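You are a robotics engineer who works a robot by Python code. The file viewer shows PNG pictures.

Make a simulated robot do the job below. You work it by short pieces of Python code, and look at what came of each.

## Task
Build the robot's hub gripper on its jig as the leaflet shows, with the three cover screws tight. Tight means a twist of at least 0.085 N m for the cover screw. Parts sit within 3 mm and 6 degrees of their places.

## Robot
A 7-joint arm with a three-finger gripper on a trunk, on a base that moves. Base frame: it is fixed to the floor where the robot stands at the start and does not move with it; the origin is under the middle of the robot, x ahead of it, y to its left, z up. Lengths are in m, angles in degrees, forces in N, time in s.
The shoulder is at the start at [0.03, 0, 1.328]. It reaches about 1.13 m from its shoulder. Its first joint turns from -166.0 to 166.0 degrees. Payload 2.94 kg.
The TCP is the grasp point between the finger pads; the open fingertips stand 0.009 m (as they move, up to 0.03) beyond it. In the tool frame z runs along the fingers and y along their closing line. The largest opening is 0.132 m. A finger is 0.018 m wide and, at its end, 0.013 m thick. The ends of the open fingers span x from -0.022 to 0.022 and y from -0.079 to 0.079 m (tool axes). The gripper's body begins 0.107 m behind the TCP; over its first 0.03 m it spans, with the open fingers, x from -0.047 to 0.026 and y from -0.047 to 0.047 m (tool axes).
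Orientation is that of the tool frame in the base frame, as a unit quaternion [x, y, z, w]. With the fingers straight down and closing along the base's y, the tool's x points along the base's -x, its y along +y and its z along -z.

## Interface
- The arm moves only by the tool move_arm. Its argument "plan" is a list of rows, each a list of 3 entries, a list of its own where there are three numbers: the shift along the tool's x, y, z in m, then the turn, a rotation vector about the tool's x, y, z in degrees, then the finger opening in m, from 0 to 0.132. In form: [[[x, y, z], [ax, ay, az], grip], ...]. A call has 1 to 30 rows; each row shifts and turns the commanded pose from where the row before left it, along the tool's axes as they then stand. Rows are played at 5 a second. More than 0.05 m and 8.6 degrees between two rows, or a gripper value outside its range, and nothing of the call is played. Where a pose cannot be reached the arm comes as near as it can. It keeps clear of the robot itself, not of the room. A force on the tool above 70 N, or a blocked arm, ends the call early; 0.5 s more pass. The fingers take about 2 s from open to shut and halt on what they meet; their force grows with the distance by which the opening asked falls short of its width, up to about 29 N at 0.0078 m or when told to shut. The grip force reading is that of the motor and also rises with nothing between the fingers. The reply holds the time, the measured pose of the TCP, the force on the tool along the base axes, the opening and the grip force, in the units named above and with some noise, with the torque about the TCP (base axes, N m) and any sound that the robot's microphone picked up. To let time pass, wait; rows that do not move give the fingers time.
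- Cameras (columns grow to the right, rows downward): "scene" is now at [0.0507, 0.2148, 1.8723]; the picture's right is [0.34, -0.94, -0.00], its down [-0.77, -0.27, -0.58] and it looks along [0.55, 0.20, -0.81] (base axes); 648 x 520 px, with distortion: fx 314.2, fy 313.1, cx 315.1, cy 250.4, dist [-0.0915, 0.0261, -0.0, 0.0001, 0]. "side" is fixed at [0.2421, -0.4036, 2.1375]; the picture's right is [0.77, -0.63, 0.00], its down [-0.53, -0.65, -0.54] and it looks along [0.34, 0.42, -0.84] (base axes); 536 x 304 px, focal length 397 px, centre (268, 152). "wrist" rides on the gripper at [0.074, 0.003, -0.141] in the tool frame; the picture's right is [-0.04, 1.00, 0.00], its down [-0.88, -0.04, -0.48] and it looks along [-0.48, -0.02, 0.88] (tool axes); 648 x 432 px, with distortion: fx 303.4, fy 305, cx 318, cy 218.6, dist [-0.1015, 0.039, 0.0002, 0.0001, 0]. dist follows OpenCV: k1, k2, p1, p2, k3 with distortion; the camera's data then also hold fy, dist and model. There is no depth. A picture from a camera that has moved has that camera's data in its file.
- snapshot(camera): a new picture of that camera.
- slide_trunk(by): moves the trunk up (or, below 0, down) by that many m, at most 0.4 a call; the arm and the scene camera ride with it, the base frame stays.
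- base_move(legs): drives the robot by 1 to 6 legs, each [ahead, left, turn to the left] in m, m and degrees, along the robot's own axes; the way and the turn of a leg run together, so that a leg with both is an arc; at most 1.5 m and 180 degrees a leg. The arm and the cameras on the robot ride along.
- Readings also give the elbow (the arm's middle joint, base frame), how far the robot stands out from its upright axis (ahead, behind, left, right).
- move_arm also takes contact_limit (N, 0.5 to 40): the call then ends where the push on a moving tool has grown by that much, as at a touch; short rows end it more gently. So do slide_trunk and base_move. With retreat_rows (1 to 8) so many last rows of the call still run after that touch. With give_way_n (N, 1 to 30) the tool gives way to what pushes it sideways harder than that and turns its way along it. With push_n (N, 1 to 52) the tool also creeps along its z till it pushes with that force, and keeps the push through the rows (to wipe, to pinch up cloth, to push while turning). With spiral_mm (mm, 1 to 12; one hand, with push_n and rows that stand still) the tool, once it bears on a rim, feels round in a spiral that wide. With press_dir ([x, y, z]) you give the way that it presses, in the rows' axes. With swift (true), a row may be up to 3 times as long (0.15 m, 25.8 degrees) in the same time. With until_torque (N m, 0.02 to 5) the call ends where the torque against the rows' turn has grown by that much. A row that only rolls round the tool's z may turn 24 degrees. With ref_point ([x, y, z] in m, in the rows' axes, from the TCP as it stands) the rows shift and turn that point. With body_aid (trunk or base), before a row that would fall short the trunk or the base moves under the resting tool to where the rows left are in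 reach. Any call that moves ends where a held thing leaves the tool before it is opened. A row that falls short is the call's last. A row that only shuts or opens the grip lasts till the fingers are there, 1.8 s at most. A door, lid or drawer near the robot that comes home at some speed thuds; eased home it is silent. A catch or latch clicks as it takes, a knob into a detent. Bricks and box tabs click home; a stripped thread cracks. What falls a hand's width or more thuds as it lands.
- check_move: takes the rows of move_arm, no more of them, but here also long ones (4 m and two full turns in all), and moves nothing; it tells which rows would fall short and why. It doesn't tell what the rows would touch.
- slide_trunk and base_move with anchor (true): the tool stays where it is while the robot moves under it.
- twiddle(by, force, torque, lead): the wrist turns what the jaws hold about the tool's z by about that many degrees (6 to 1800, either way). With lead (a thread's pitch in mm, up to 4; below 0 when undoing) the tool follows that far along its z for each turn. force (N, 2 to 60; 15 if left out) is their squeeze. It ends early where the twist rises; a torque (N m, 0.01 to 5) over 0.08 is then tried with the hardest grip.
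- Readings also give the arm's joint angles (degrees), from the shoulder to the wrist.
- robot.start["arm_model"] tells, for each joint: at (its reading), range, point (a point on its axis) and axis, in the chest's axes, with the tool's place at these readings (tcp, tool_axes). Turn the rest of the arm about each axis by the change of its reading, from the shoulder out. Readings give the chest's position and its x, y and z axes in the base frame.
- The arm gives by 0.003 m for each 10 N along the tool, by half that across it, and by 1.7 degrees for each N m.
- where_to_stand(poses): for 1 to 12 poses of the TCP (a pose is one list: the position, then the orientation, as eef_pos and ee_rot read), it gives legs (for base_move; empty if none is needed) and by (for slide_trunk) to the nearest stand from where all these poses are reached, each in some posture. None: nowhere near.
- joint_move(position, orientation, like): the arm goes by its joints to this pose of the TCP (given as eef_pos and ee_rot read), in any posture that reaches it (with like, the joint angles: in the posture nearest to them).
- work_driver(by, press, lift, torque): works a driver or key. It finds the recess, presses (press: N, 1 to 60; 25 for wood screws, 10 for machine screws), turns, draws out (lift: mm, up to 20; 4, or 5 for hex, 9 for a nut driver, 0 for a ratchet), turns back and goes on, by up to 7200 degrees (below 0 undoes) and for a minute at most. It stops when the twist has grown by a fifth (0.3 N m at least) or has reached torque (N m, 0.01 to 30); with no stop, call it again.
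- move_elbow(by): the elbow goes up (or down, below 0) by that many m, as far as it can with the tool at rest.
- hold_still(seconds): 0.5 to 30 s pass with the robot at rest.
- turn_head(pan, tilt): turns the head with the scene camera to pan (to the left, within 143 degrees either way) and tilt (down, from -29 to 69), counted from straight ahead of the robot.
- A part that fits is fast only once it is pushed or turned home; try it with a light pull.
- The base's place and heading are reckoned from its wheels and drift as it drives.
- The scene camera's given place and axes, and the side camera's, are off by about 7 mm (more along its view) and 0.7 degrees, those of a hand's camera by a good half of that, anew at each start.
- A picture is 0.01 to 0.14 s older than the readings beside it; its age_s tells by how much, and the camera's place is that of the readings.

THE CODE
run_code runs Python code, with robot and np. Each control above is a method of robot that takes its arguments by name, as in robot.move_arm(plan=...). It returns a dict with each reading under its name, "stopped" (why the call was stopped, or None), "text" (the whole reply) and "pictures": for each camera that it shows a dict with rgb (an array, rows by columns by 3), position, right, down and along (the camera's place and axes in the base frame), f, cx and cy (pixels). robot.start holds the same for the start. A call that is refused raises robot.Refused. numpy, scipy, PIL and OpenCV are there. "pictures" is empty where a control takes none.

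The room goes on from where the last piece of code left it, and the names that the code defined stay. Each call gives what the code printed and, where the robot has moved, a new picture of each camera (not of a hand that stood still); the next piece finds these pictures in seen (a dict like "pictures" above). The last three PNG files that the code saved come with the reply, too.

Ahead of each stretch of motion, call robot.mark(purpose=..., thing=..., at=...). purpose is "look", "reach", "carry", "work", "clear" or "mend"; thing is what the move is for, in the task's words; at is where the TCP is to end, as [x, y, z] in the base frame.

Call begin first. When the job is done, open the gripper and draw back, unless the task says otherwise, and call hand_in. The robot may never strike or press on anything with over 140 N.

Request:
begin()

```text
The code runs in /workdir/runs/start0.
time_s: 0.0
eef_pos: [0.4854, -0.2303, 1.1159]
ee_rot: [0.0, 1.0, 0.0, -0.001]
force: [0.3, 0.0, 0.3]
moment: [-0.01, 0.01, -0.02]
width: 0.1318
gripper_force: 0.1
joint angles: [27.0, 12.8, 26.8, 103.6, 0.1, 36.7, -27.1]
elbow: [0.2321, -0.1017, 1.692]
trunk travel left (down, up): [-0.392, 0.148]
robot x, y, heading: [-0.0007, -0.0028, 0.0]
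stands out: [0.551, 0.27, 0.297, 0.318]
chest position: [0.0041, -0.0016, 1.3271]
chest axes: [[1.0, 0.0, -0.004], [0.0, 1.0, 0.0008], [0.004, -0.0008, 1.0]]
head pan, tilt: [19.7, 54.1]
at 0 s; pictures: scene, wrist, side
```

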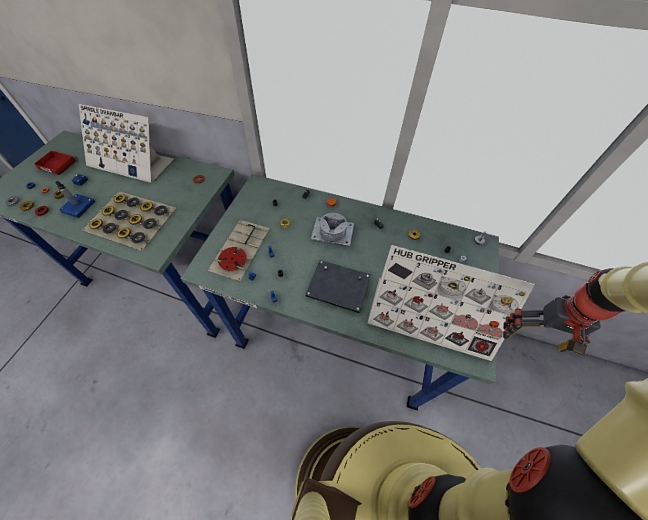

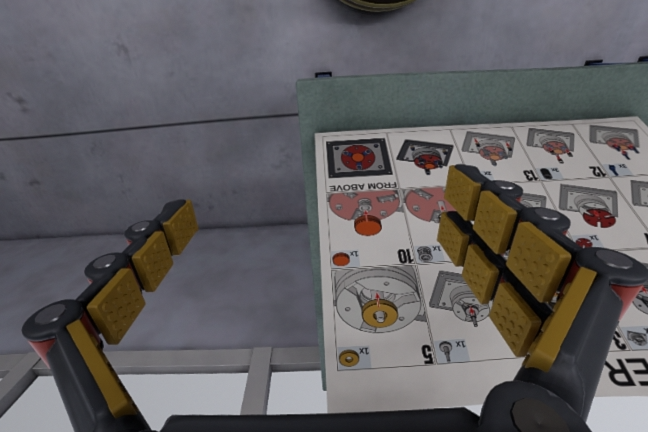

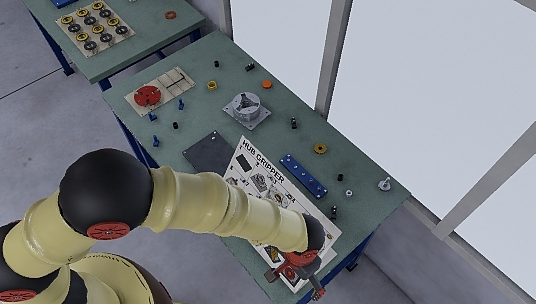

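```python
import cv2, numpy as np, os
from PIL import Image
print(os.getcwd())
print(robot.start.keys())
for k,v in robot.start.items():
    if k not in('pictures',): print(k, v)
P=robot.start['pictures']
for k,v in P.items():
    print(k,{a:(b.shape if a=='rgb' else b) for a,b in v.items()})
def save(name,img): Image.fromarray(img).save(name)
def crop(img,x0,y0,x1,y1,s=4):
    return cv2.resize(img[y0:y1,x0:x1],None,fx=s,fy=s,interpolation=cv2.INTER_CUBIC)
save('a.png',crop(P['scene']['rgb'],355,235,545,375,6))
save('b.png',crop(P['scene']['rgb'],190,170,500,330,4))
save('c.png',np.ascontiguousarray(crop(P['wrist']['rgb'],300,100,648,420,3)[::-1,::-1]))
```

```text
/workdir/runs/start0
dict_keys(['stopped', 'text', 'time_s', 'eef_pos', 'ee_rot', 'force', 'moment', 'width', 'gripper_force', 'joint angles', 'elbow', 'trunk travel left (down, up)', 'robot x, y, heading', 'stands out', 'chest position', 'chest axes', 'head pan, tilt', 'pictures', 'arm_model'])
stopped None
text time_s: 0.0
eef_pos: [0.4854, -0.2303, 1.1159]
ee_rot: [0.0, 1.0, 0.0, -0.001]
force: [0.3, 0.0, 0.3]
moment: [-0.01, 0.01, -0.02]
width: 0.1318
gripper_force: 0.1
joint angles: [27.0, 12.8, 26.8, 103.6, 0.1, 36.7, -27.1]
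elbow: [0.2321, -0.1017, 1.692]
trunk travel left (down, up): [-0.392, 0.148]
robot x, y, heading: [-0.0007, -0.0028, 0.0]
stands out: [0.551, 0.27, 0.297, 0.318]
chest position: [0.0041, -0.0016, 1.3271]
chest axes: [[1.0, 0.0, -0.004], [0.0, 1.0, 0.0008], [0.004, -0.0008, 1.0]]
head pan, tilt: [19.7, 54.1]
time_s 0.0
eef_pos [0.4854, -0.2303, 1.1159]
ee_rot [0.0, 1.0, 0.0, -0.001]
force [0.3, 0.0, 0.3]
moment [-0.01, 0.01, -0.02]
width 0.1318
gripper_force 0.1
joint angles [27.0, 12.8, 26.8, 103.6, 0.1, 36.7, -27.1]
elbow [0.2321, -0.1017, 1.692]
trunk travel left (down, up) [-0.392, 0.148]
robot x, y, heading [-0.0007, -0.0028, 0.0]
stands out [0.551, 0.27, 0.297, 0.318]
chest position [0.0041, -0.0016, 1.3271]
chest axes [[1.0, 0.0, -0.004], [0.0, 1.0, 0.0008], [0.004, -0.0008, 1.0]]
head pan, tilt [19.7, 54.1]
arm_model {'at': [26.97, 12.83, 26.82, 103.55, 0.11, 36.65, -27.06], 'range': [[-164.0, 164.0], [-84.0, 118.0], [-26.0, 95.0], [2.0, 147.0], [-164.0, 164.0], [-115.0, 115.0], [-172.0, 172.0]], 'point': [[0.0254, 0.0009, -0.1768], [0.0247, 0.001, 0.0012], [0.0681, -0.0213, 0.2194], [0.2232, -0.1004, 0.3657], [0.3237, -0.1515, 0.2853], [0.4745, -0.2279, 0.0611], [0.4749, -0.228, -0.0089]], 'axis': [[0.004, -0.0008, -1.0], [0.4535, 0.8912, 0.0011], [0.4535, 0.8912, 0.0011], [0.4535, 0.8912, 0.0011], [0.537, -0.2723, -0.7984], [0.4549, 0.8905, 0.0023], [0.0067, -0.0008, -1.0]], 'slides': [False, False, False, False, False, False, False], 'tcp': [0.4763, -0.2281, -0.2069], 'tool_axes': [[-1.0, 0.0, -0.0067], [0.0, 1.0, -0.0008], [0.0067, -0.0008, -1.0]]}
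scene {'position': array([0.0507, 0.2148, 1.8723]), 'right': array([ 0.3372, -0.9414, -0.0021]), 'down': array([-0.765 , -0.2727, -0.5834]), 'along': array([ 0.5487,  0.1983, -0.8122]), 'f': 314.2, 'cx': 315.1, 'cy': 250.4, 'fy': 313.1, 'dist': array([-0.0915,  0.0261, -0.    ,  0.0001,  0.    ]), 'model': 'radial', 'age_s': 0.04, 'rgb': (520, 648, 3)}
wrist {'position': array([ 0.4111, -0.2265,  1.2544]), 'right': array([4.340e-02, 9.991e-01, 6.000e-04]), 'down': array([ 0.8793, -0.0385,  0.4748]), 'along': array([ 0.4744, -0.0201, -0.8801]), 'f': 303.4, 'cx': 318.0, 'cy': 218.6, 'fy': 305.0, 'dist': array([-1.015e-01,  3.900e-02,  2.000e-04,  1.000e-04,  0.000e+00]), 'model': 'radial', 'age_s': 0.031, 'rgb': (432, 648, 3)}
side {'position': array([ 0.2421, -0.4036,  2.1375]), 'right': array([ 0.7728, -0.6346,  0.    ]), 'down': array([-0.533 , -0.649 , -0.5429]), 'along': array([ 0.3445,  0.4196, -0.8398]), 'f': 397.4, 'cx': 268.0, 'cy': 152.0, 'age_s': 0.096, 'rgb': (304, 536, 3)}
at 0 s; pictures: a.png, b.png, c.png
```

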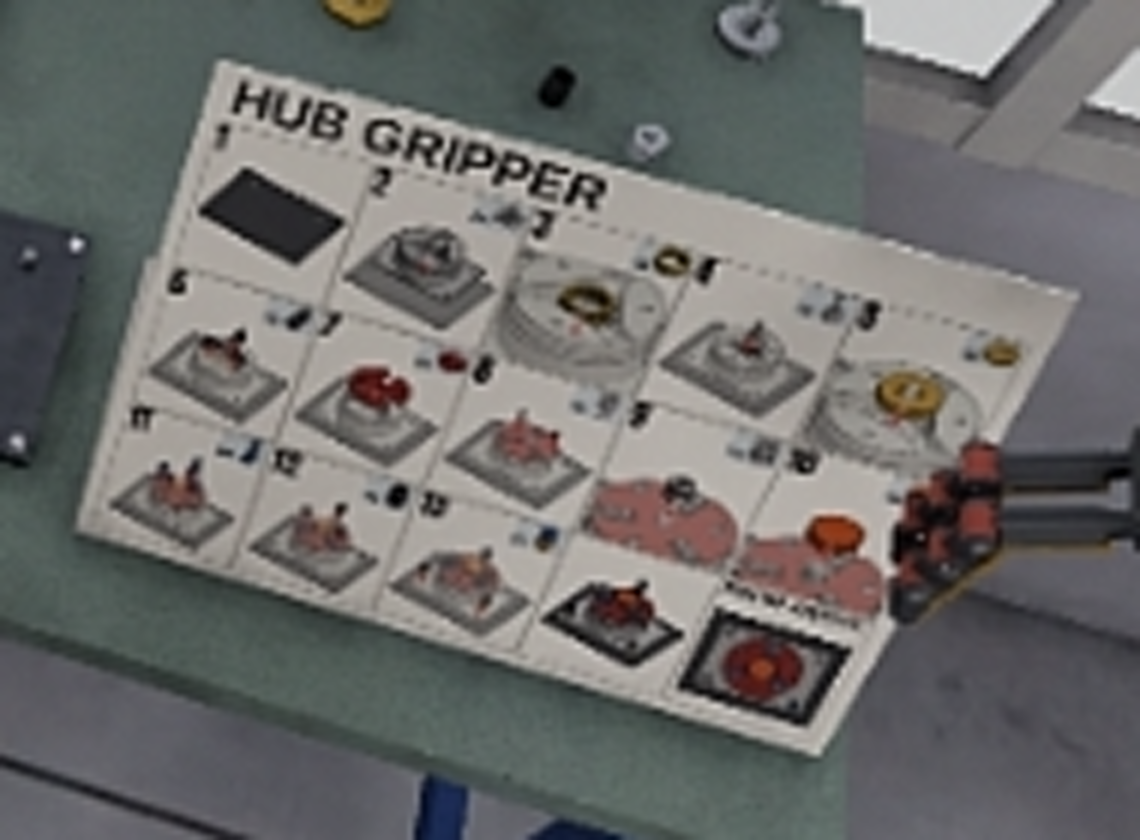

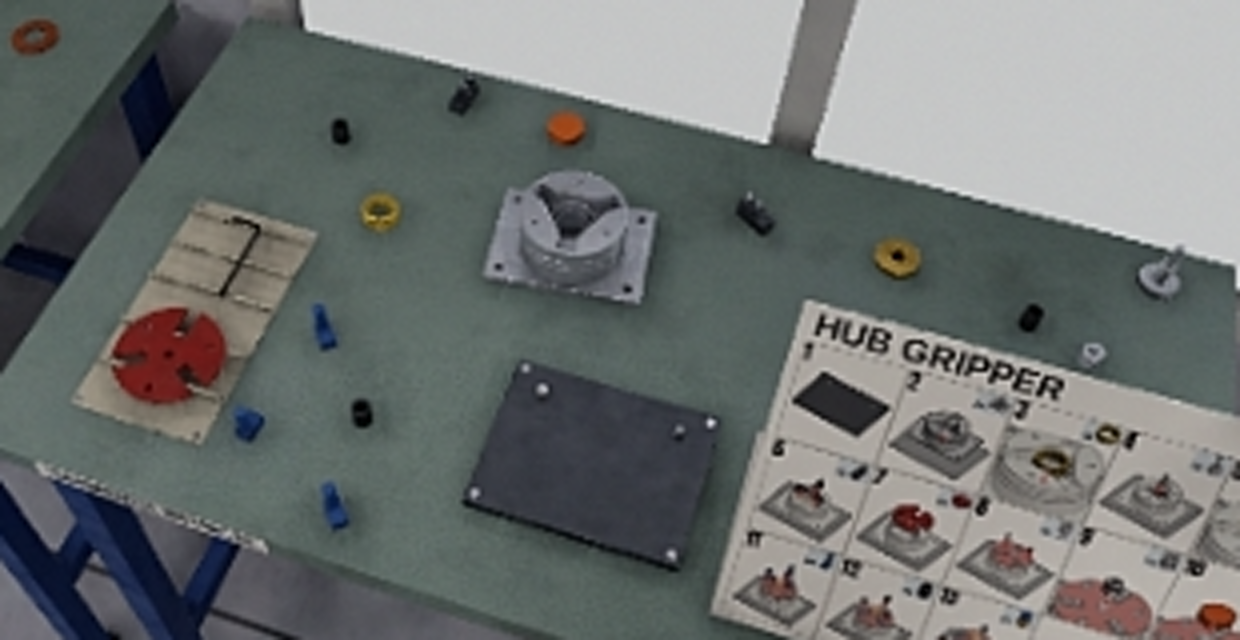

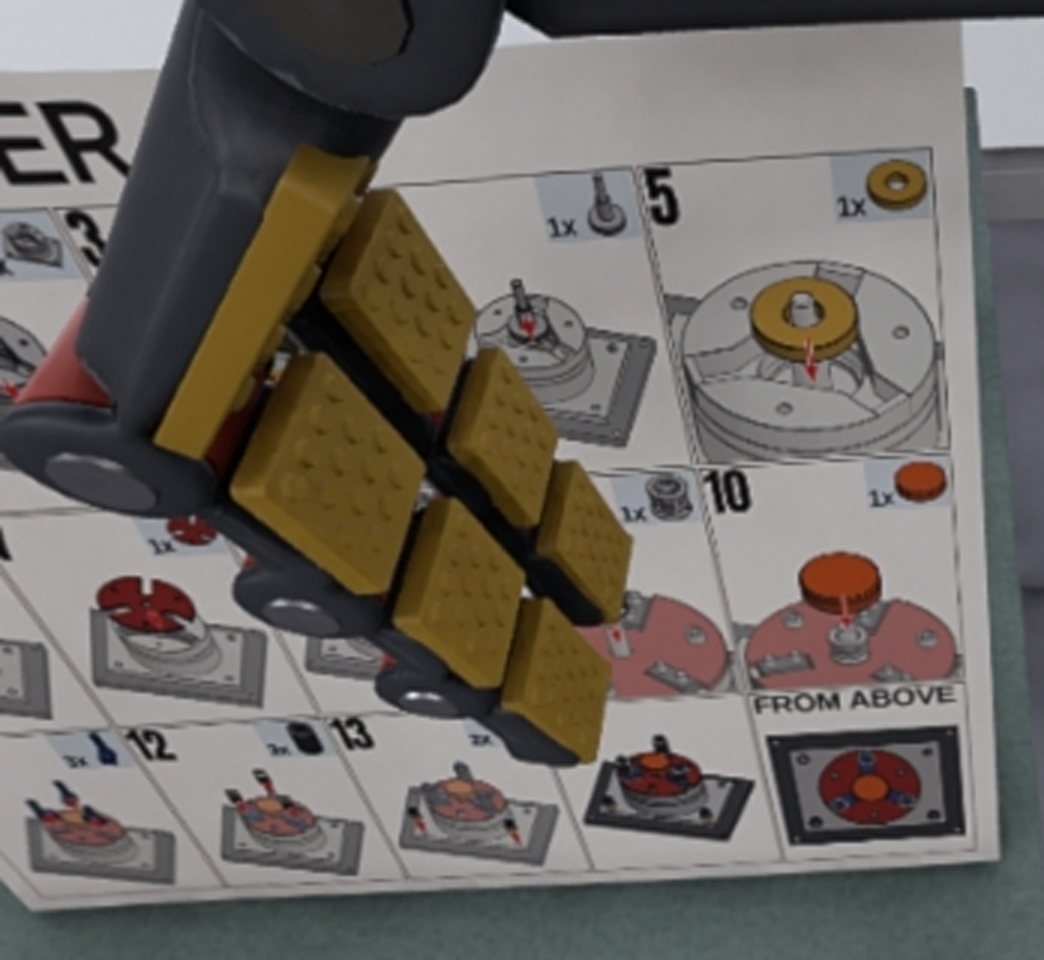

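```python
r=robot.snapshot(camera='side')
print(r.keys()); print(r['text'])
def snap(cam,n=1):
    ims=[];
    for i in range(n):
        r=robot.snapshot(camera=cam); p=r['pictures'][cam]; ims.append(p['rgb'].astype(np.float32))
    p=dict(p); p['rgb']=np.clip(np.mean(ims,0)+.5,0,255).astype(np.uint8); p['tcp']=np.array(r['eef_pos']) if 'eef_pos' in r else None
    p['q']=np.array(r['ee_rot']) if 'ee_rot' in r else None
    return p
S0=snap('side',6); C0=snap('scene',6); W0=snap('wrist',4)
save('a.png',crop(S0['rgb'],110,20,420,260,4))
save('b.png',crop(S0['rgb'],260,100,420,240,7))
```

```text
dict_keys(['stopped', 'text', 'taken', 'pictures'])
taken
at 0 s; pictures: a.png, b.png
```

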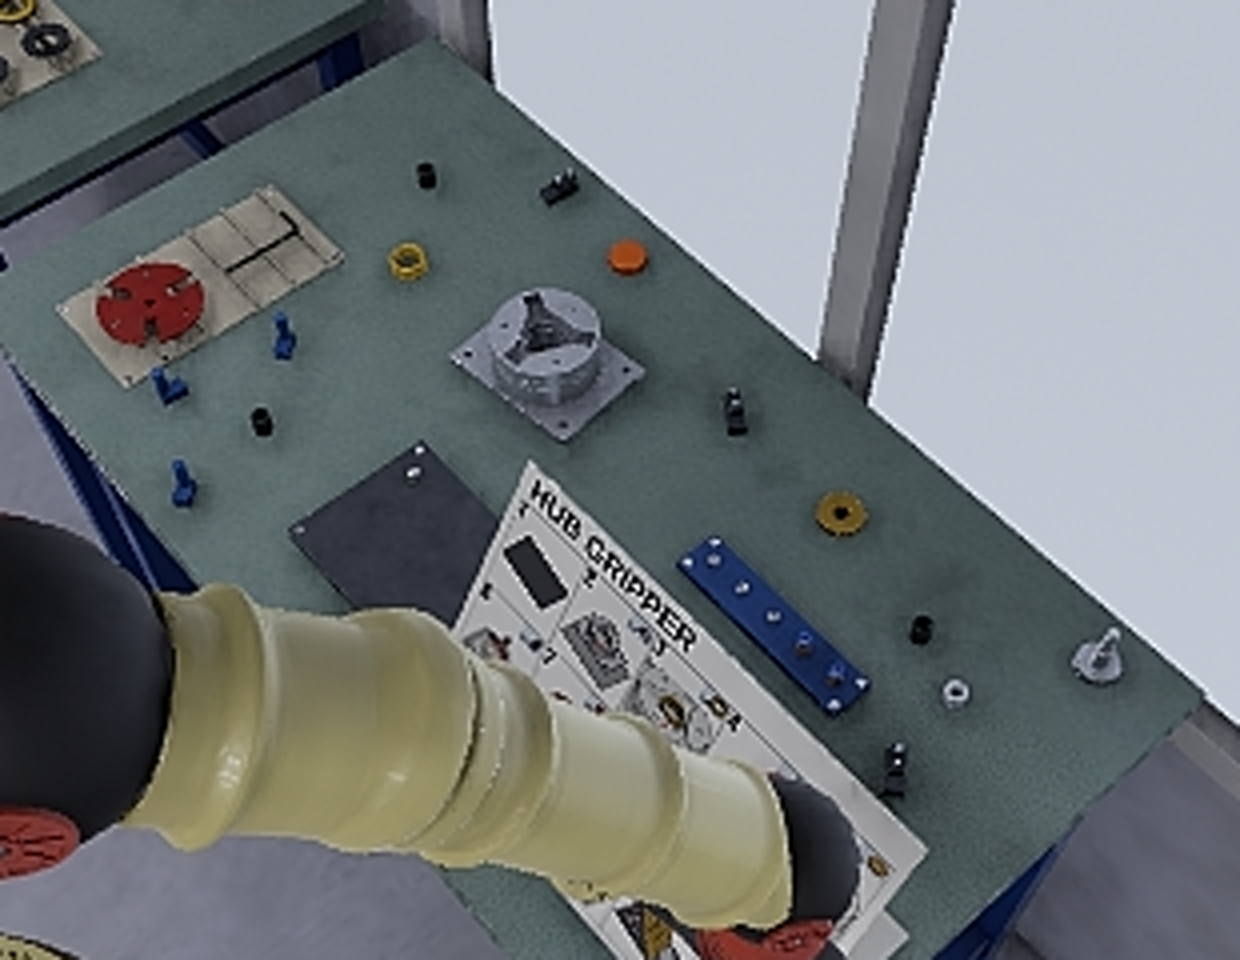

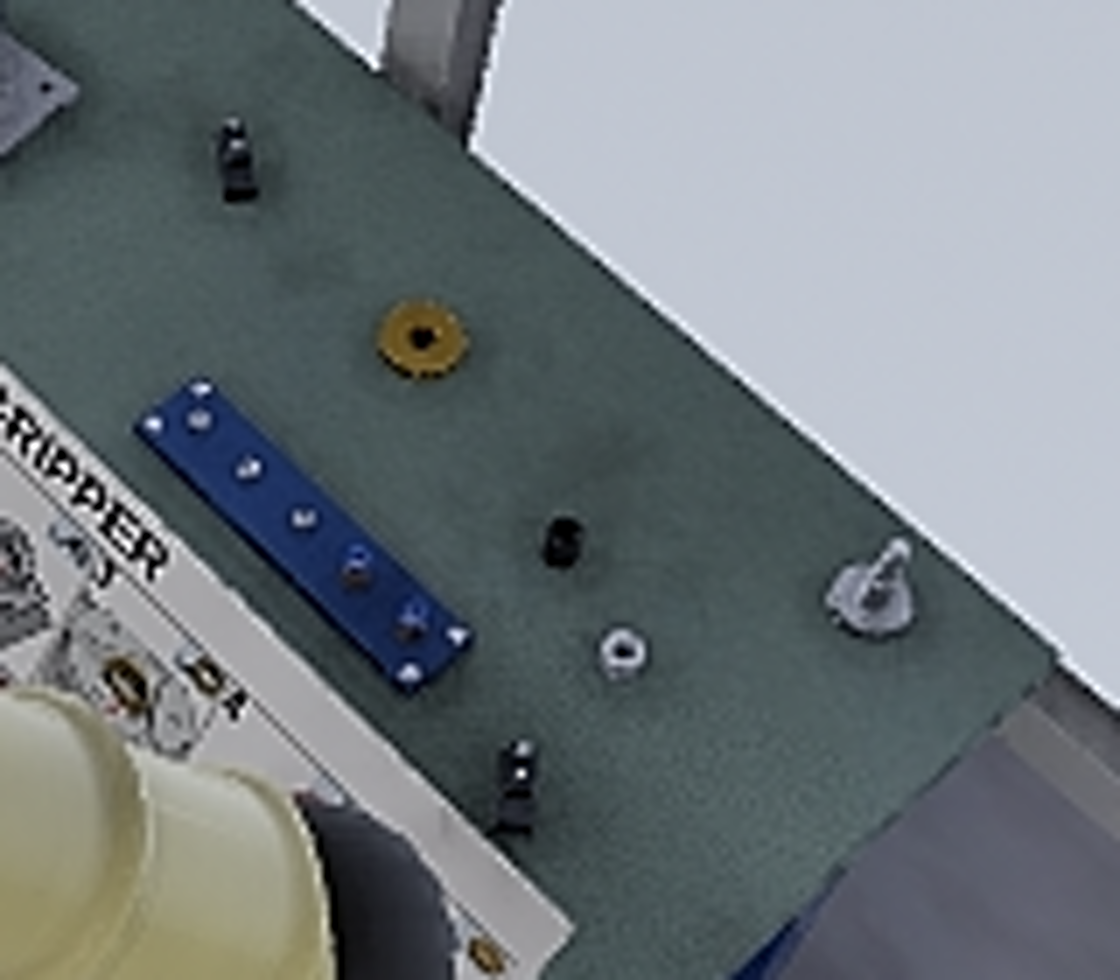

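```python
from scipy.spatial.transform import Rotation as Rot
def Kof(p): return np.array([[p['f'],0,p['cx']],[0,p.get('fy',p['f']),p['cy']],[0,0,1.]])
def Dof(p): return np.array(p.get('dist',np.zeros(5)),float)
def Rof(p):
    R=np.array([p['right'],p['down'],p['along']]).T
    u,s,vt=np.linalg.svd(R); return u@vt
def ray(p,uv):
    x=cv2.undistortPointsIter(np.array(uv,float).reshape(-1,1,2),Kof(p),Dof(p),None,None,(3,50,1e-9)).reshape(-1,2)
    d=np.c_[x,np.ones(len(x))]@Rof(p).T
    d/=np.linalg.norm(d,axis=1)[:,None]
    return d if np.ndim(uv)>1 else d[0]
def proj(p,X):
    X=np.array(X,float); Y=(X.reshape(-1,3)-p['position'])@Rof(p)
    uv=cv2.projectPoints(Y,np.zeros(3),np.zeros(3),Kof(p),Dof(p))[0].reshape(-1,2)
    return uv if X.ndim>1 else uv[0]
def onz(p,uv,z):
    d=ray(p,uv); t=(z-p['position'][2])/d[...,2]
    return p['position']+d*np.asarray(t)[...,None]
def tri(obs):
    A=np.zeros((3,3));b=np.zeros(3)
    for p,uv in obs:
        d=ray(p,uv); M=np.eye(3)-np.outer(d,d); A+=M;b+=M@p['position']
    X=np.linalg.solve(A,b)
    return X,[float(np.linalg.norm(proj(p,X)-uv)) for p,uv in obs]
np.set_printoptions(precision=4,suppress=True,linewidth=150)
def cs(x,y): return np.array([190+(x+.5)/4-.5,170+(y+.5)/4-.5])
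def ss(x,y): return np.array([110+(x+.5)/4-.5,20+(y+.5)/4-.5])
pairs={'orange':((566,126),(628,255)),'bush':((380,209),(407,258)),'padA':((340,130),(427,175)),'jigFL':((526,369),(420,450)),'jigpin':((542,388),(414,471)),'jigNL':((474,493),(299,530)),
'washer':((898,256),(841,513)),'padB':((1031,317),(921,629)),'nut':((1093,353),(956,691)),'padC':((361,412),(262,421)),'cover':((169,355),(150,302)),
'bodyh1':((498,267),(469,354)),'bodyh2':((628,289),(562,425)),'bodyh3':((641,219),(626,370)),'benchFL':((249,19),(437,36)),'benchFR':((1236,266),(1203,692)),'leafTL':((806,300),(531,461)),'rod':((1160,279),(1098,663))}
for k,(a,b) in pairs.items():
    X,e=tri([(C0,cs(*a)),(S0,ss(*b))]); print(k,X,np.round(e,1))
X,e=tri([(C0,np.array([355+1079/6,235+295/6])),(S0,ss(927,853))]);print('leafTR',X,e)
```

```text
orange [0.9502 0.467  0.9249] [0.7 0.7]
bush [0.7699 0.6005 0.9346] [1.1 1.1]
padA [0.8508 0.6789 0.9402] [1.1 1.1]
jigFL [0.6477 0.4064 0.9192] [1.5 1.4]
jigpin [0.6268 0.3841 0.9288] [1.6 1.6]
jigNL [0.5127 0.4063 0.9156] [2.1 2. ]
washer [0.912  0.1065 0.9034] [0.7 0.8]
padB [ 0.8816 -0.0289  0.9028] [0.6 0.7]
nut [ 0.8625 -0.0915  0.8991] [0.4 0.5]
padC [0.5499 0.5259 0.9264] [1.9 1.8]
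cover [0.5373 0.706  0.9456] [1.7 1.5]
bodyh1 [0.7515 0.4708 0.9189] [1.2 1.2]
bodyh2 [0.7701 0.3458 0.9159] [1.2 1.2]
bodyh3 [0.8594 0.3585 0.916 ] [1.  1.1]
benchFL [0.9882 0.8553 0.9313] [0.3 0.4]
benchFR [ 1.0307 -0.2283  0.8933] [0.2 0.2]
leafTL [0.6295 0.1904 1.1485] [1.  0.9]
rod [ 0.98   -0.151   0.8977] [0.5 0.5]
leafTR [ 0.6445 -0.2225  1.1328] [0.718970203694899, 0.7472053226903926]
at 0 s; pictures: none, as the robot has not moved
```

```python
for nm,uv,z in [('footR',(412,404),0),('footL',(241,346),0),('edgeR',(495,381),0.905),('edgeL',(183,279),0.915),('leafBL',(368.5,323),0.91),('leafBR',(491,361),0.91),('base front',(400,422),0.25)]:
    print(nm,onz(C0,uv,z))
save('a.png',crop(C0['rgb'],160,250,560,520,3))
qd=[0,1,0,0]
poses=[[0.98,-0.15,0.93]+qd,[0.85,0.68,0.93]+qd,[0.585,0.31,0.95]+qd,[0.53,0.7,0.93]+qd,[0.95,0.6,0.93]+qd,[0.47,0.52,0.93]+qd,[0.585,0.31,1.15]+qd,[0.75,-0.1,0.93]+qd]
r=robot.where_to_stand(poses=poses); print(r['text'])
```

```text
footR [ 0.5057 -0.1884  0.    ]
footL [0.4872 0.8544 0.    ]
edgeR [ 0.4286 -0.223   0.905 ]
edgeL [0.4195 0.8514 0.915 ]
leafBL [0.4845 0.1878 0.91  ]
leafBR [ 0.4853 -0.2059  0.91  ]
base front [ 0.3481 -0.0959  0.25  ]
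legs: [[0.3, 0.225, 0.0]]
by: 0.0
at 0 s; pictures: scene, wrist, side, a.png
```

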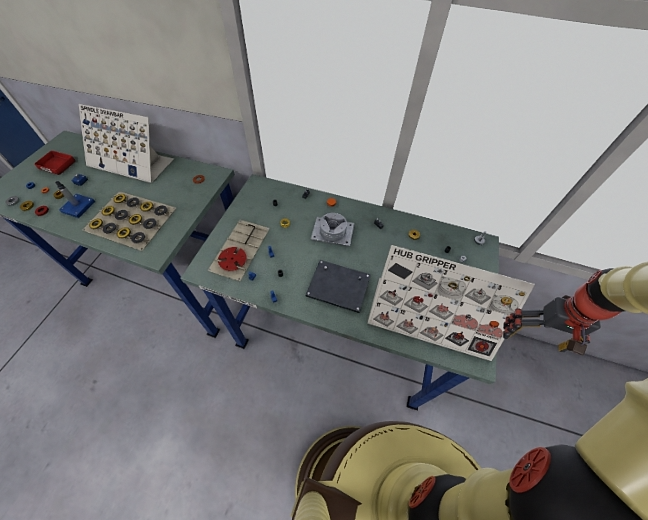

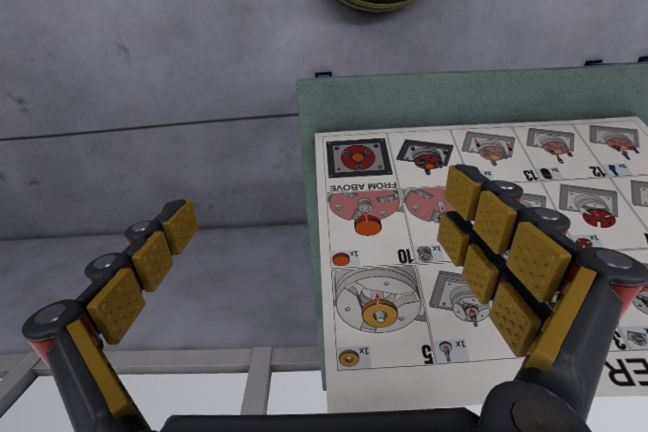

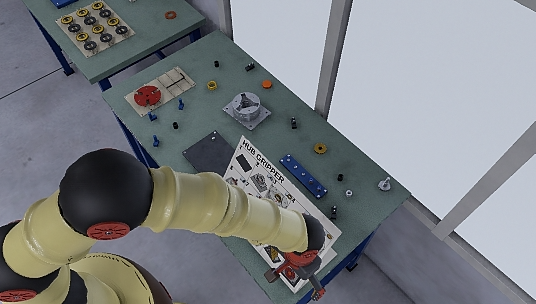

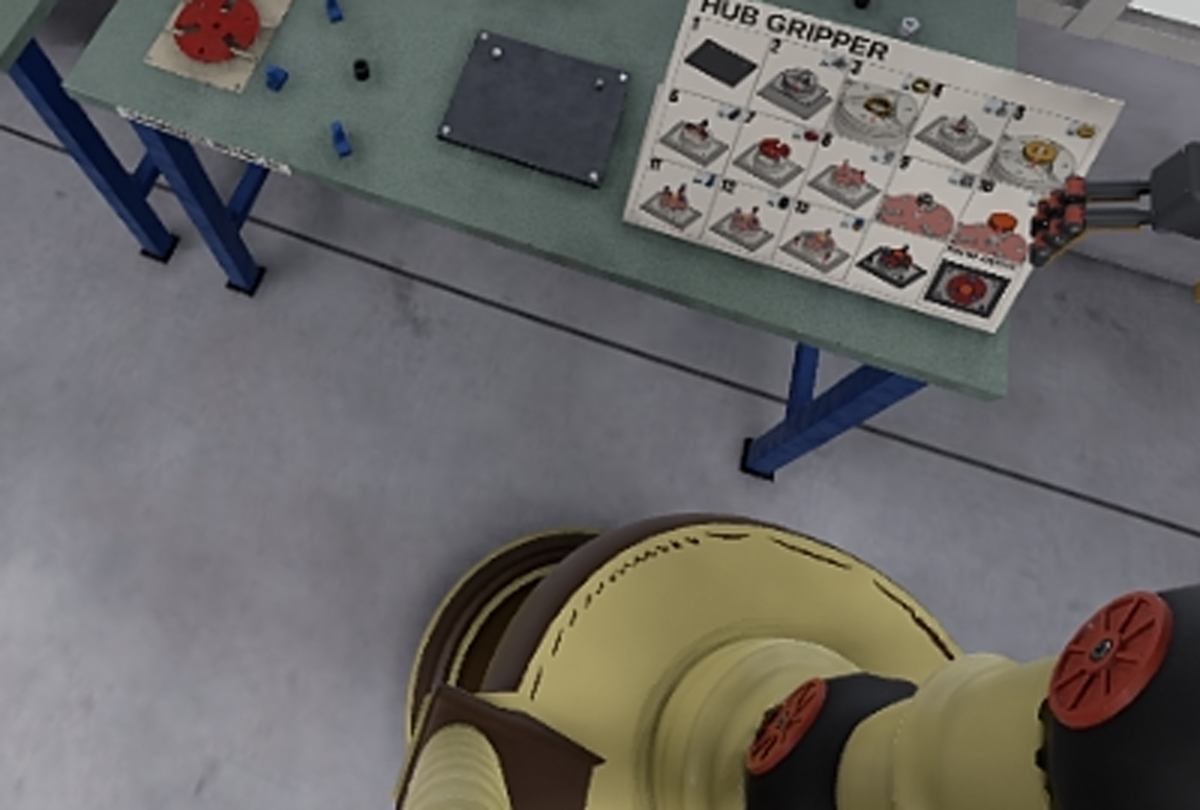

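```python
save('a.png',crop(S0['rgb'],0,200,240,304,5))
pts=[(160+x/3,250+y/3) for x,y in [(490,680),(530,600),(600,540),(700,514),(790,524),(880,575),(950,645)]]
for z in (0.9,1.0,1.05,1.1,1.15):
    X=onz(C0,pts,z); print(z,np.hypot(X[:,0],X[:,1]))
    X=onz(S0,[(85,254),(110,253),(135,262),(155,279),(170,298)],z); print('  side',np.hypot(X[:,0],X[:,1]))
pts=[(160+x/3,250+y/3) for x,y in [(410,690),(440,600),(500,545),(570,529)]]
for z in (0.1,0.2,0.3,0.4,0.5):
    X=onz(C0,pts,z); print(z,np.hypot(X[:,0],X[:,1]))
```

```text
0.9 [0.192  0.2043 0.2161 0.2295 0.2454 0.2567 0.2672]
  side [0.2907 0.2656 0.2311 0.2013 0.1922]
1.0 [0.1949 0.205  0.2118 0.2165 0.2233 0.2255 0.2286]
  side [0.2402 0.2258 0.2069 0.1945 0.1992]
1.05 [0.1964 0.2055 0.21   0.2107 0.2132 0.2109 0.2101]
  side [0.2164 0.2082 0.1977 0.194  0.2046]
1.1 [0.1979 0.206  0.2085 0.2056 0.204  0.1971 0.1923]
  side [0.1938 0.1925 0.1909 0.1955 0.2111]
1.15 [0.1993 0.2066 0.2073 0.2012 0.1956 0.1843 0.1755]
  side [0.1732 0.1794 0.1868 0.1988 0.2186]
0.1 [0.2825 0.2981 0.3013 0.2955]
0.2 [0.2783 0.2936 0.295  0.2862]
0.3 [0.2742 0.2892 0.2889 0.2773]
0.4 [0.2701 0.2848 0.2829 0.2689]
0.5 [0.2661 0.2803 0.2771 0.2609]
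at 0 s; pictures: a.png
```

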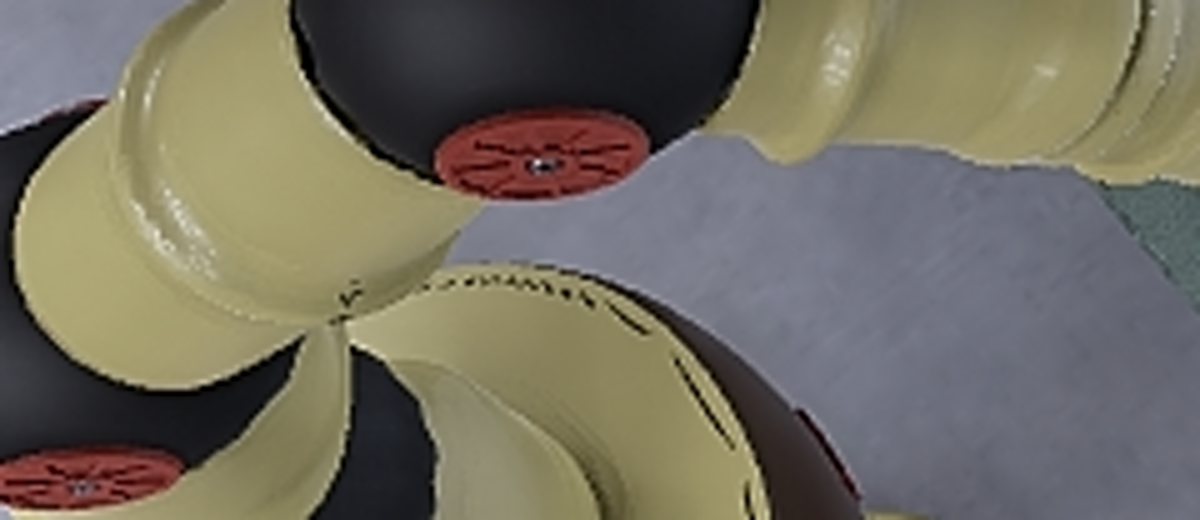

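```python
def rot180(im): return np.ascontiguousarray(im[::-1,::-1])
robot.mark(purpose='look',thing='leaflet',at=[0.485,-0.10,1.116])
r=robot.base_move(legs=[[0,0.13,0]]); print(r['text'])
W1=snap('wrist',4); C1=snap('scene',4)
save('a.png',rot180(crop(W1['rgb'],170,100,480,420,4)))
```

```text
time_s: 1.9
eef_pos: [0.4842, -0.102, 1.1141]
ee_rot: [0.001, 1.0, 0.001, -0.001]
force: [1.1, 0.8, -0.7]
moment: [-0.01, 0.01, -0.02]
width: 0.1318
gripper_force: 0.0
joint angles: [27.0, 12.9, 26.8, 103.5, 0.1, 36.7, -27.0]
elbow: [0.2308, 0.0271, 1.692]
trunk travel left (down, up): [-0.392, 0.148]
robot x, y, heading: [-0.0023, 0.1265, 0.2]
stands out: [0.551, 0.27, 0.298, 0.318]
chest position: [0.0044, 0.1268, 1.3279]
chest axes: [[1.0, -0.0008, -0.004], [0.0008, 1.0, 0.0006], [0.004, -0.0006, 1.0]]
head pan, tilt: [19.7, 54.1]
at 2 s; pictures: scene, wrist, side, a.png
```

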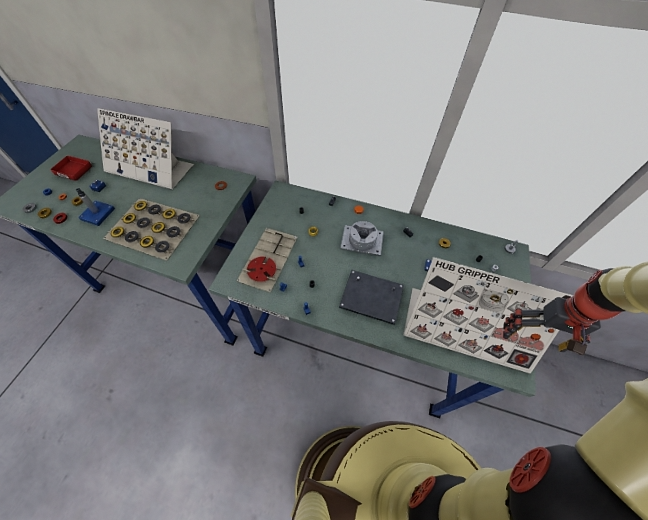

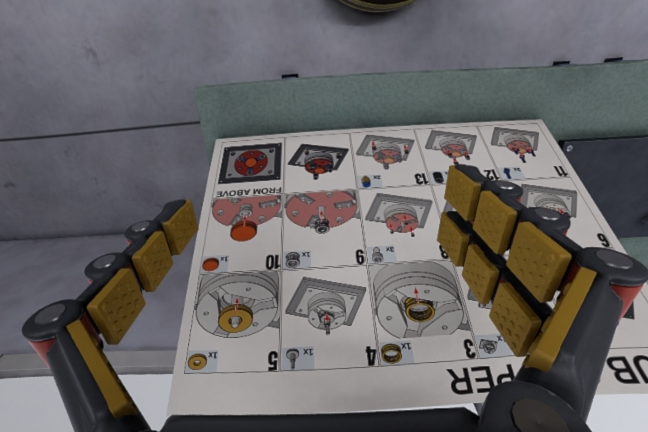

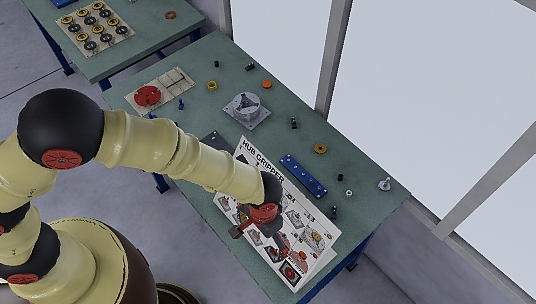

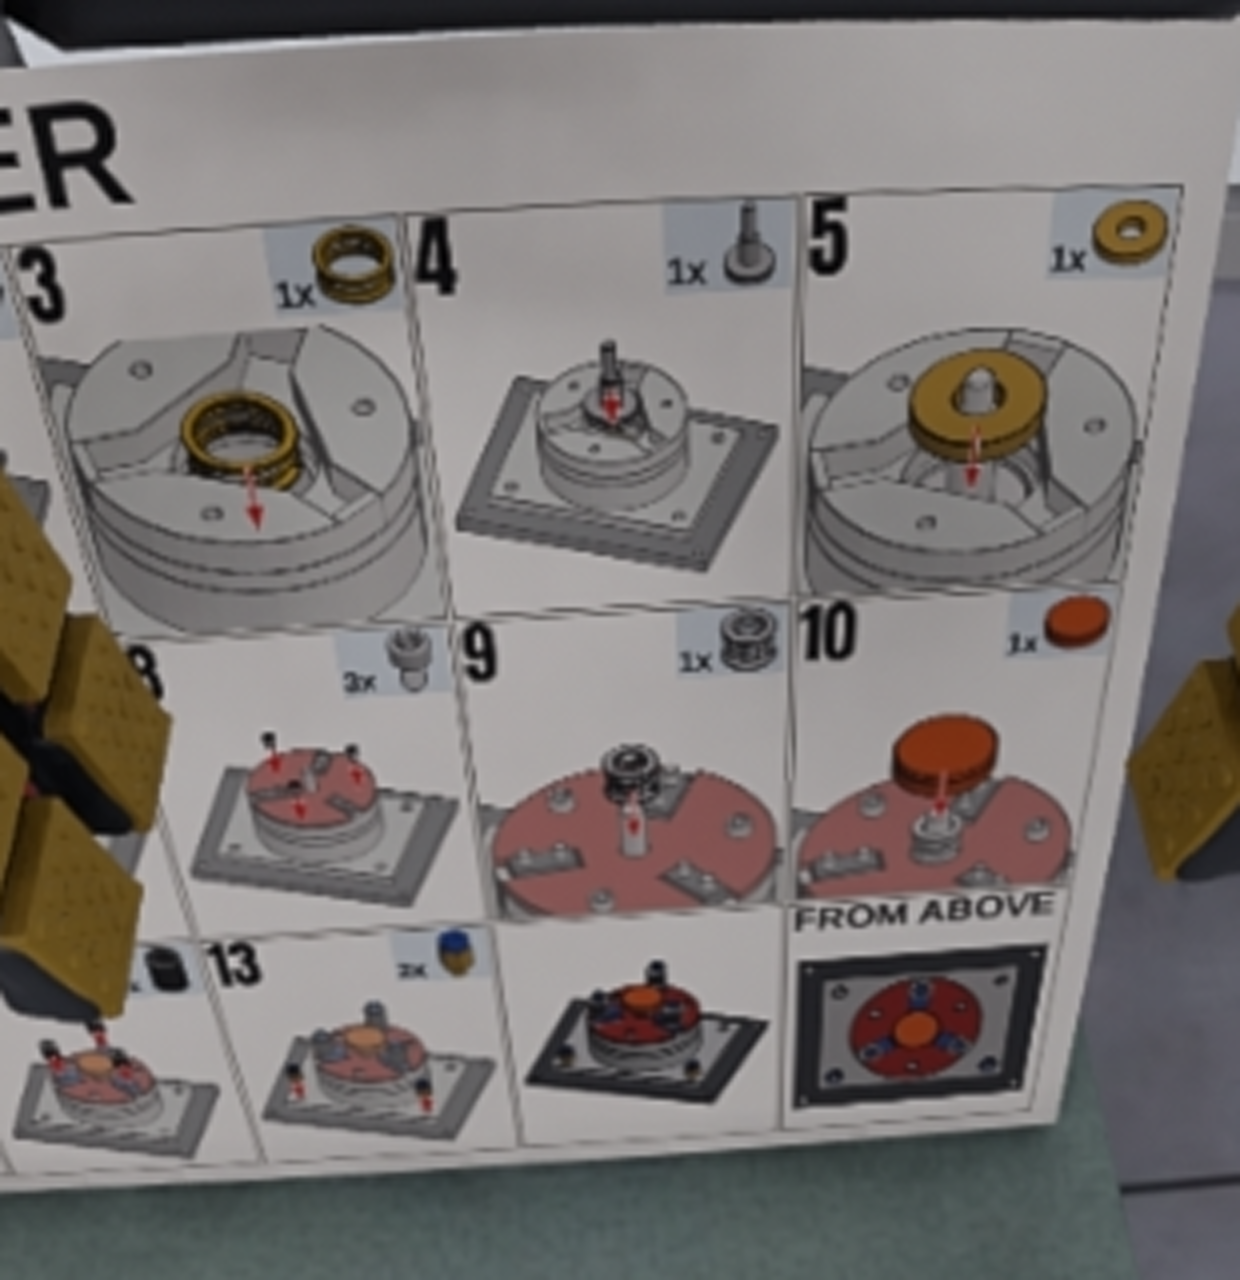

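```python
robot.mark(purpose='look',thing='leaflet',at=[0.485,-0.025,1.116])
r=robot.base_move(legs=[[0,0.08,0]]); print(r['text'])
W2=snap('wrist',4); C2=snap('scene',4); S2=snap('side',4)
save('a.png',rot180(crop(W2['rgb'],170,100,480,420,4)))
last=r
```

```text
time_s: 3.7
eef_pos: [0.4853, -0.021, 1.1157]
ee_rot: [0.0, 1.0, 0.0, -0.001]
force: [0.6, 0.3, -0.2]
moment: [0.01, -0.01, -0.01]
width: 0.1318
gripper_force: 0.0
joint angles: [26.9, 12.9, 26.8, 103.5, 0.1, 36.7, -27.0]
elbow: [0.2321, 0.1074, 1.6925]
trunk travel left (down, up): [-0.392, 0.148]
robot x, y, heading: [-0.0008, 0.2083, 0.1]
stands out: [0.551, 0.27, 0.298, 0.318]
chest position: [0.0047, 0.207, 1.327]
chest axes: [[1.0, 0.0002, -0.004], [-0.0002, 1.0, 0.0003], [0.004, -0.0003, 1.0]]
head pan, tilt: [19.7, 54.1]
at 4 s; pictures: scene, wrist, side, a.png
```

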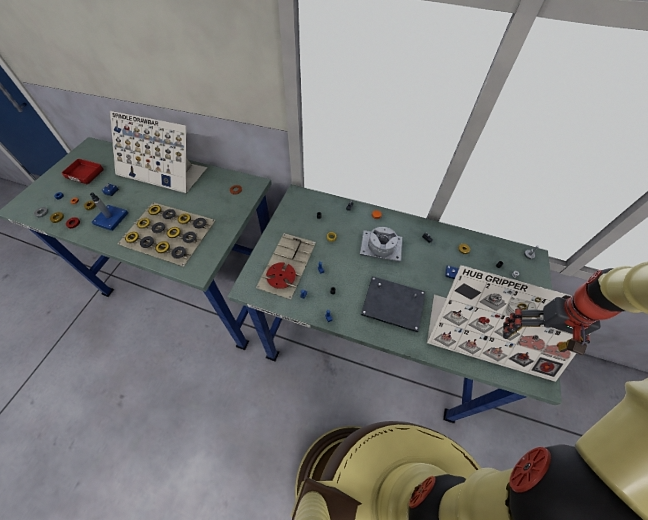

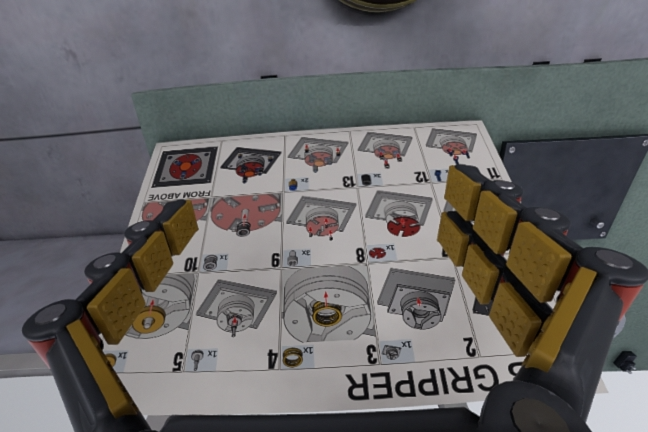

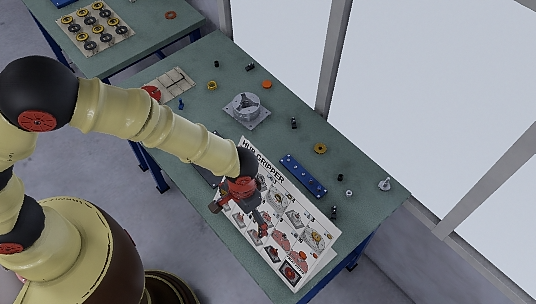

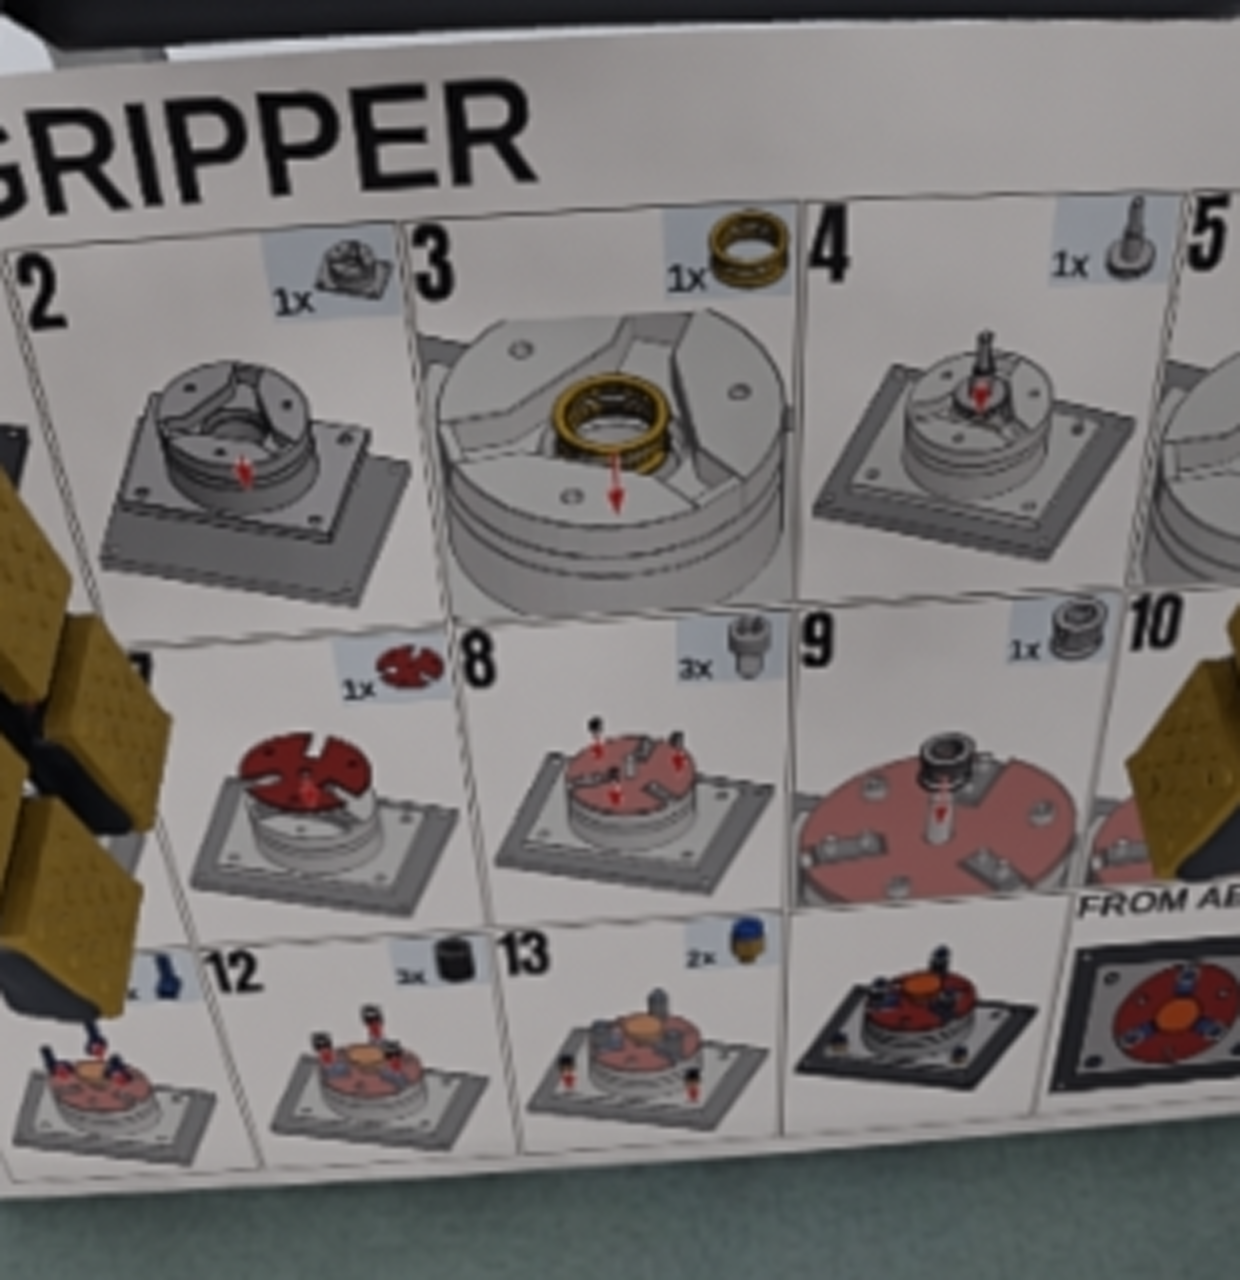

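```python
RD=Rot.from_quat([0,1,0,0])
def Rz(a): return Rot.from_euler('z',a,degrees=True)
def down(yaw): return Rz(yaw)*RD      # yaw 0: closing along base y, camera on the -x side
ST={'p':np.array(last['eef_pos']),'R':Rot.from_quat(last['ee_rot']),'g':0.132,'r':last}
def upd(r):
    ST['r']=r; ST['p']=np.array(r['eef_pos']); ST['R']=Rot.from_quat(r['ee_rot']); return r
def brief(r):
    R=Rot.from_quat(r['ee_rot']); e=(R*RD.inv()).as_euler('zyx',degrees=True)
    print('t',r['time_s'],'p',r['eef_pos'],'ypr',np.round(e,2),'F',r['force'],'M',r['moment'],'w',r['width'],'gf',r['gripper_force'],'J',r['joint angles'],'stop:',r['stopped'])
    known=('time_s','eef_pos','ee_rot','force:','moment','width','gripper_force','joint angles','elbow:','trunk travel','robot x','stands out','chest','head pan')
    for l in r['text'].split('\n'):
        if not l.startswith(known): print('   >',l)
def rows_from(poses,p0=None,R0=None):
    p=ST['p'] if p0 is None else p0; R=ST['R'] if R0 is None else R0; rows=[]
    for (q,Q,g) in poses:
        rows.append([R.inv().apply(q-p).tolist(),(R.inv()*Q).as_rotvec(degrees=True).tolist(),float(np.clip(g,0,0.132))]); p,R=q,Q
    return rows
def interp(wps,step=0.04,astep=8.0,p0=None,R0=None,g0=None):
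    # wps: (p,R,g[,step]) straight segments
    p=ST['p'] if p0 is None else p0; R=ST['R'] if R0 is None else R0; g=ST['g'] if g0 is None else g0; out=[]
    for w in wps:
        q=np.array(w[0],float); Q=R if w[1] is None else w[1]; h=g if w[2] is None else w[2]; s=w[3] if len(w)>3 else step
        rv=(R.inv()*Q).as_rotvec(degrees=True)
        n=max(1,int(np.ceil(np.linalg.norm(q-p)/s-1e-6)),int(np.ceil(np.linalg.norm(rv)/astep)))
        for i in range(1,n+1): out.append((p+(q-p)*i/n,R*Rot.from_rotvec(rv*i/n,degrees=True),h))
        p,R,g=q,Q,h
    return out
def play(poses,**kw):
    rows=rows_from(poses); r=None
    for i in range(0,len(rows),30):
        r=robot.move_arm(plan=rows[i:i+30],**kw); upd(r); ST['g']=rows[min(i+29,len(rows)-1)][2]
        if r['stopped']: break
    brief(r); return r
def go(wps,step=0.04,**kw): return play(interp(wps,step),**kw)
def wsnap(n=4):
    p=snap('wrist',n); p['tcp']=ST['p'].copy(); p['R']=ST['R']; p['w']=ST['r']['width']; return p
robot.mark(purpose='look',thing='leaflet',at=[0.465,0.105,1.01])
r=go([([0.465,0.105,1.01],down(0),0.132)])
W3=wsnap()
save('a.png',rot180(crop(W3['rgb'],170,100,480,420,4)))
```

```text
t 5.8 p [0.463, 0.1051, 1.0089] ypr [ 0.    0.11 -0.  ] F [0.6, 0.5, -0.4] M [-0.01, 0.02, 0.01] w 0.1318 gf 0.0 J [13.5, 15.2, 35.5, 108.9, 0.2, 20.3, -13.7] stop: None
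   > joints allow a turn about the tool's z of: [180.0, -150.0]
at 6 s; pictures: scene, wrist, side, a.png
```

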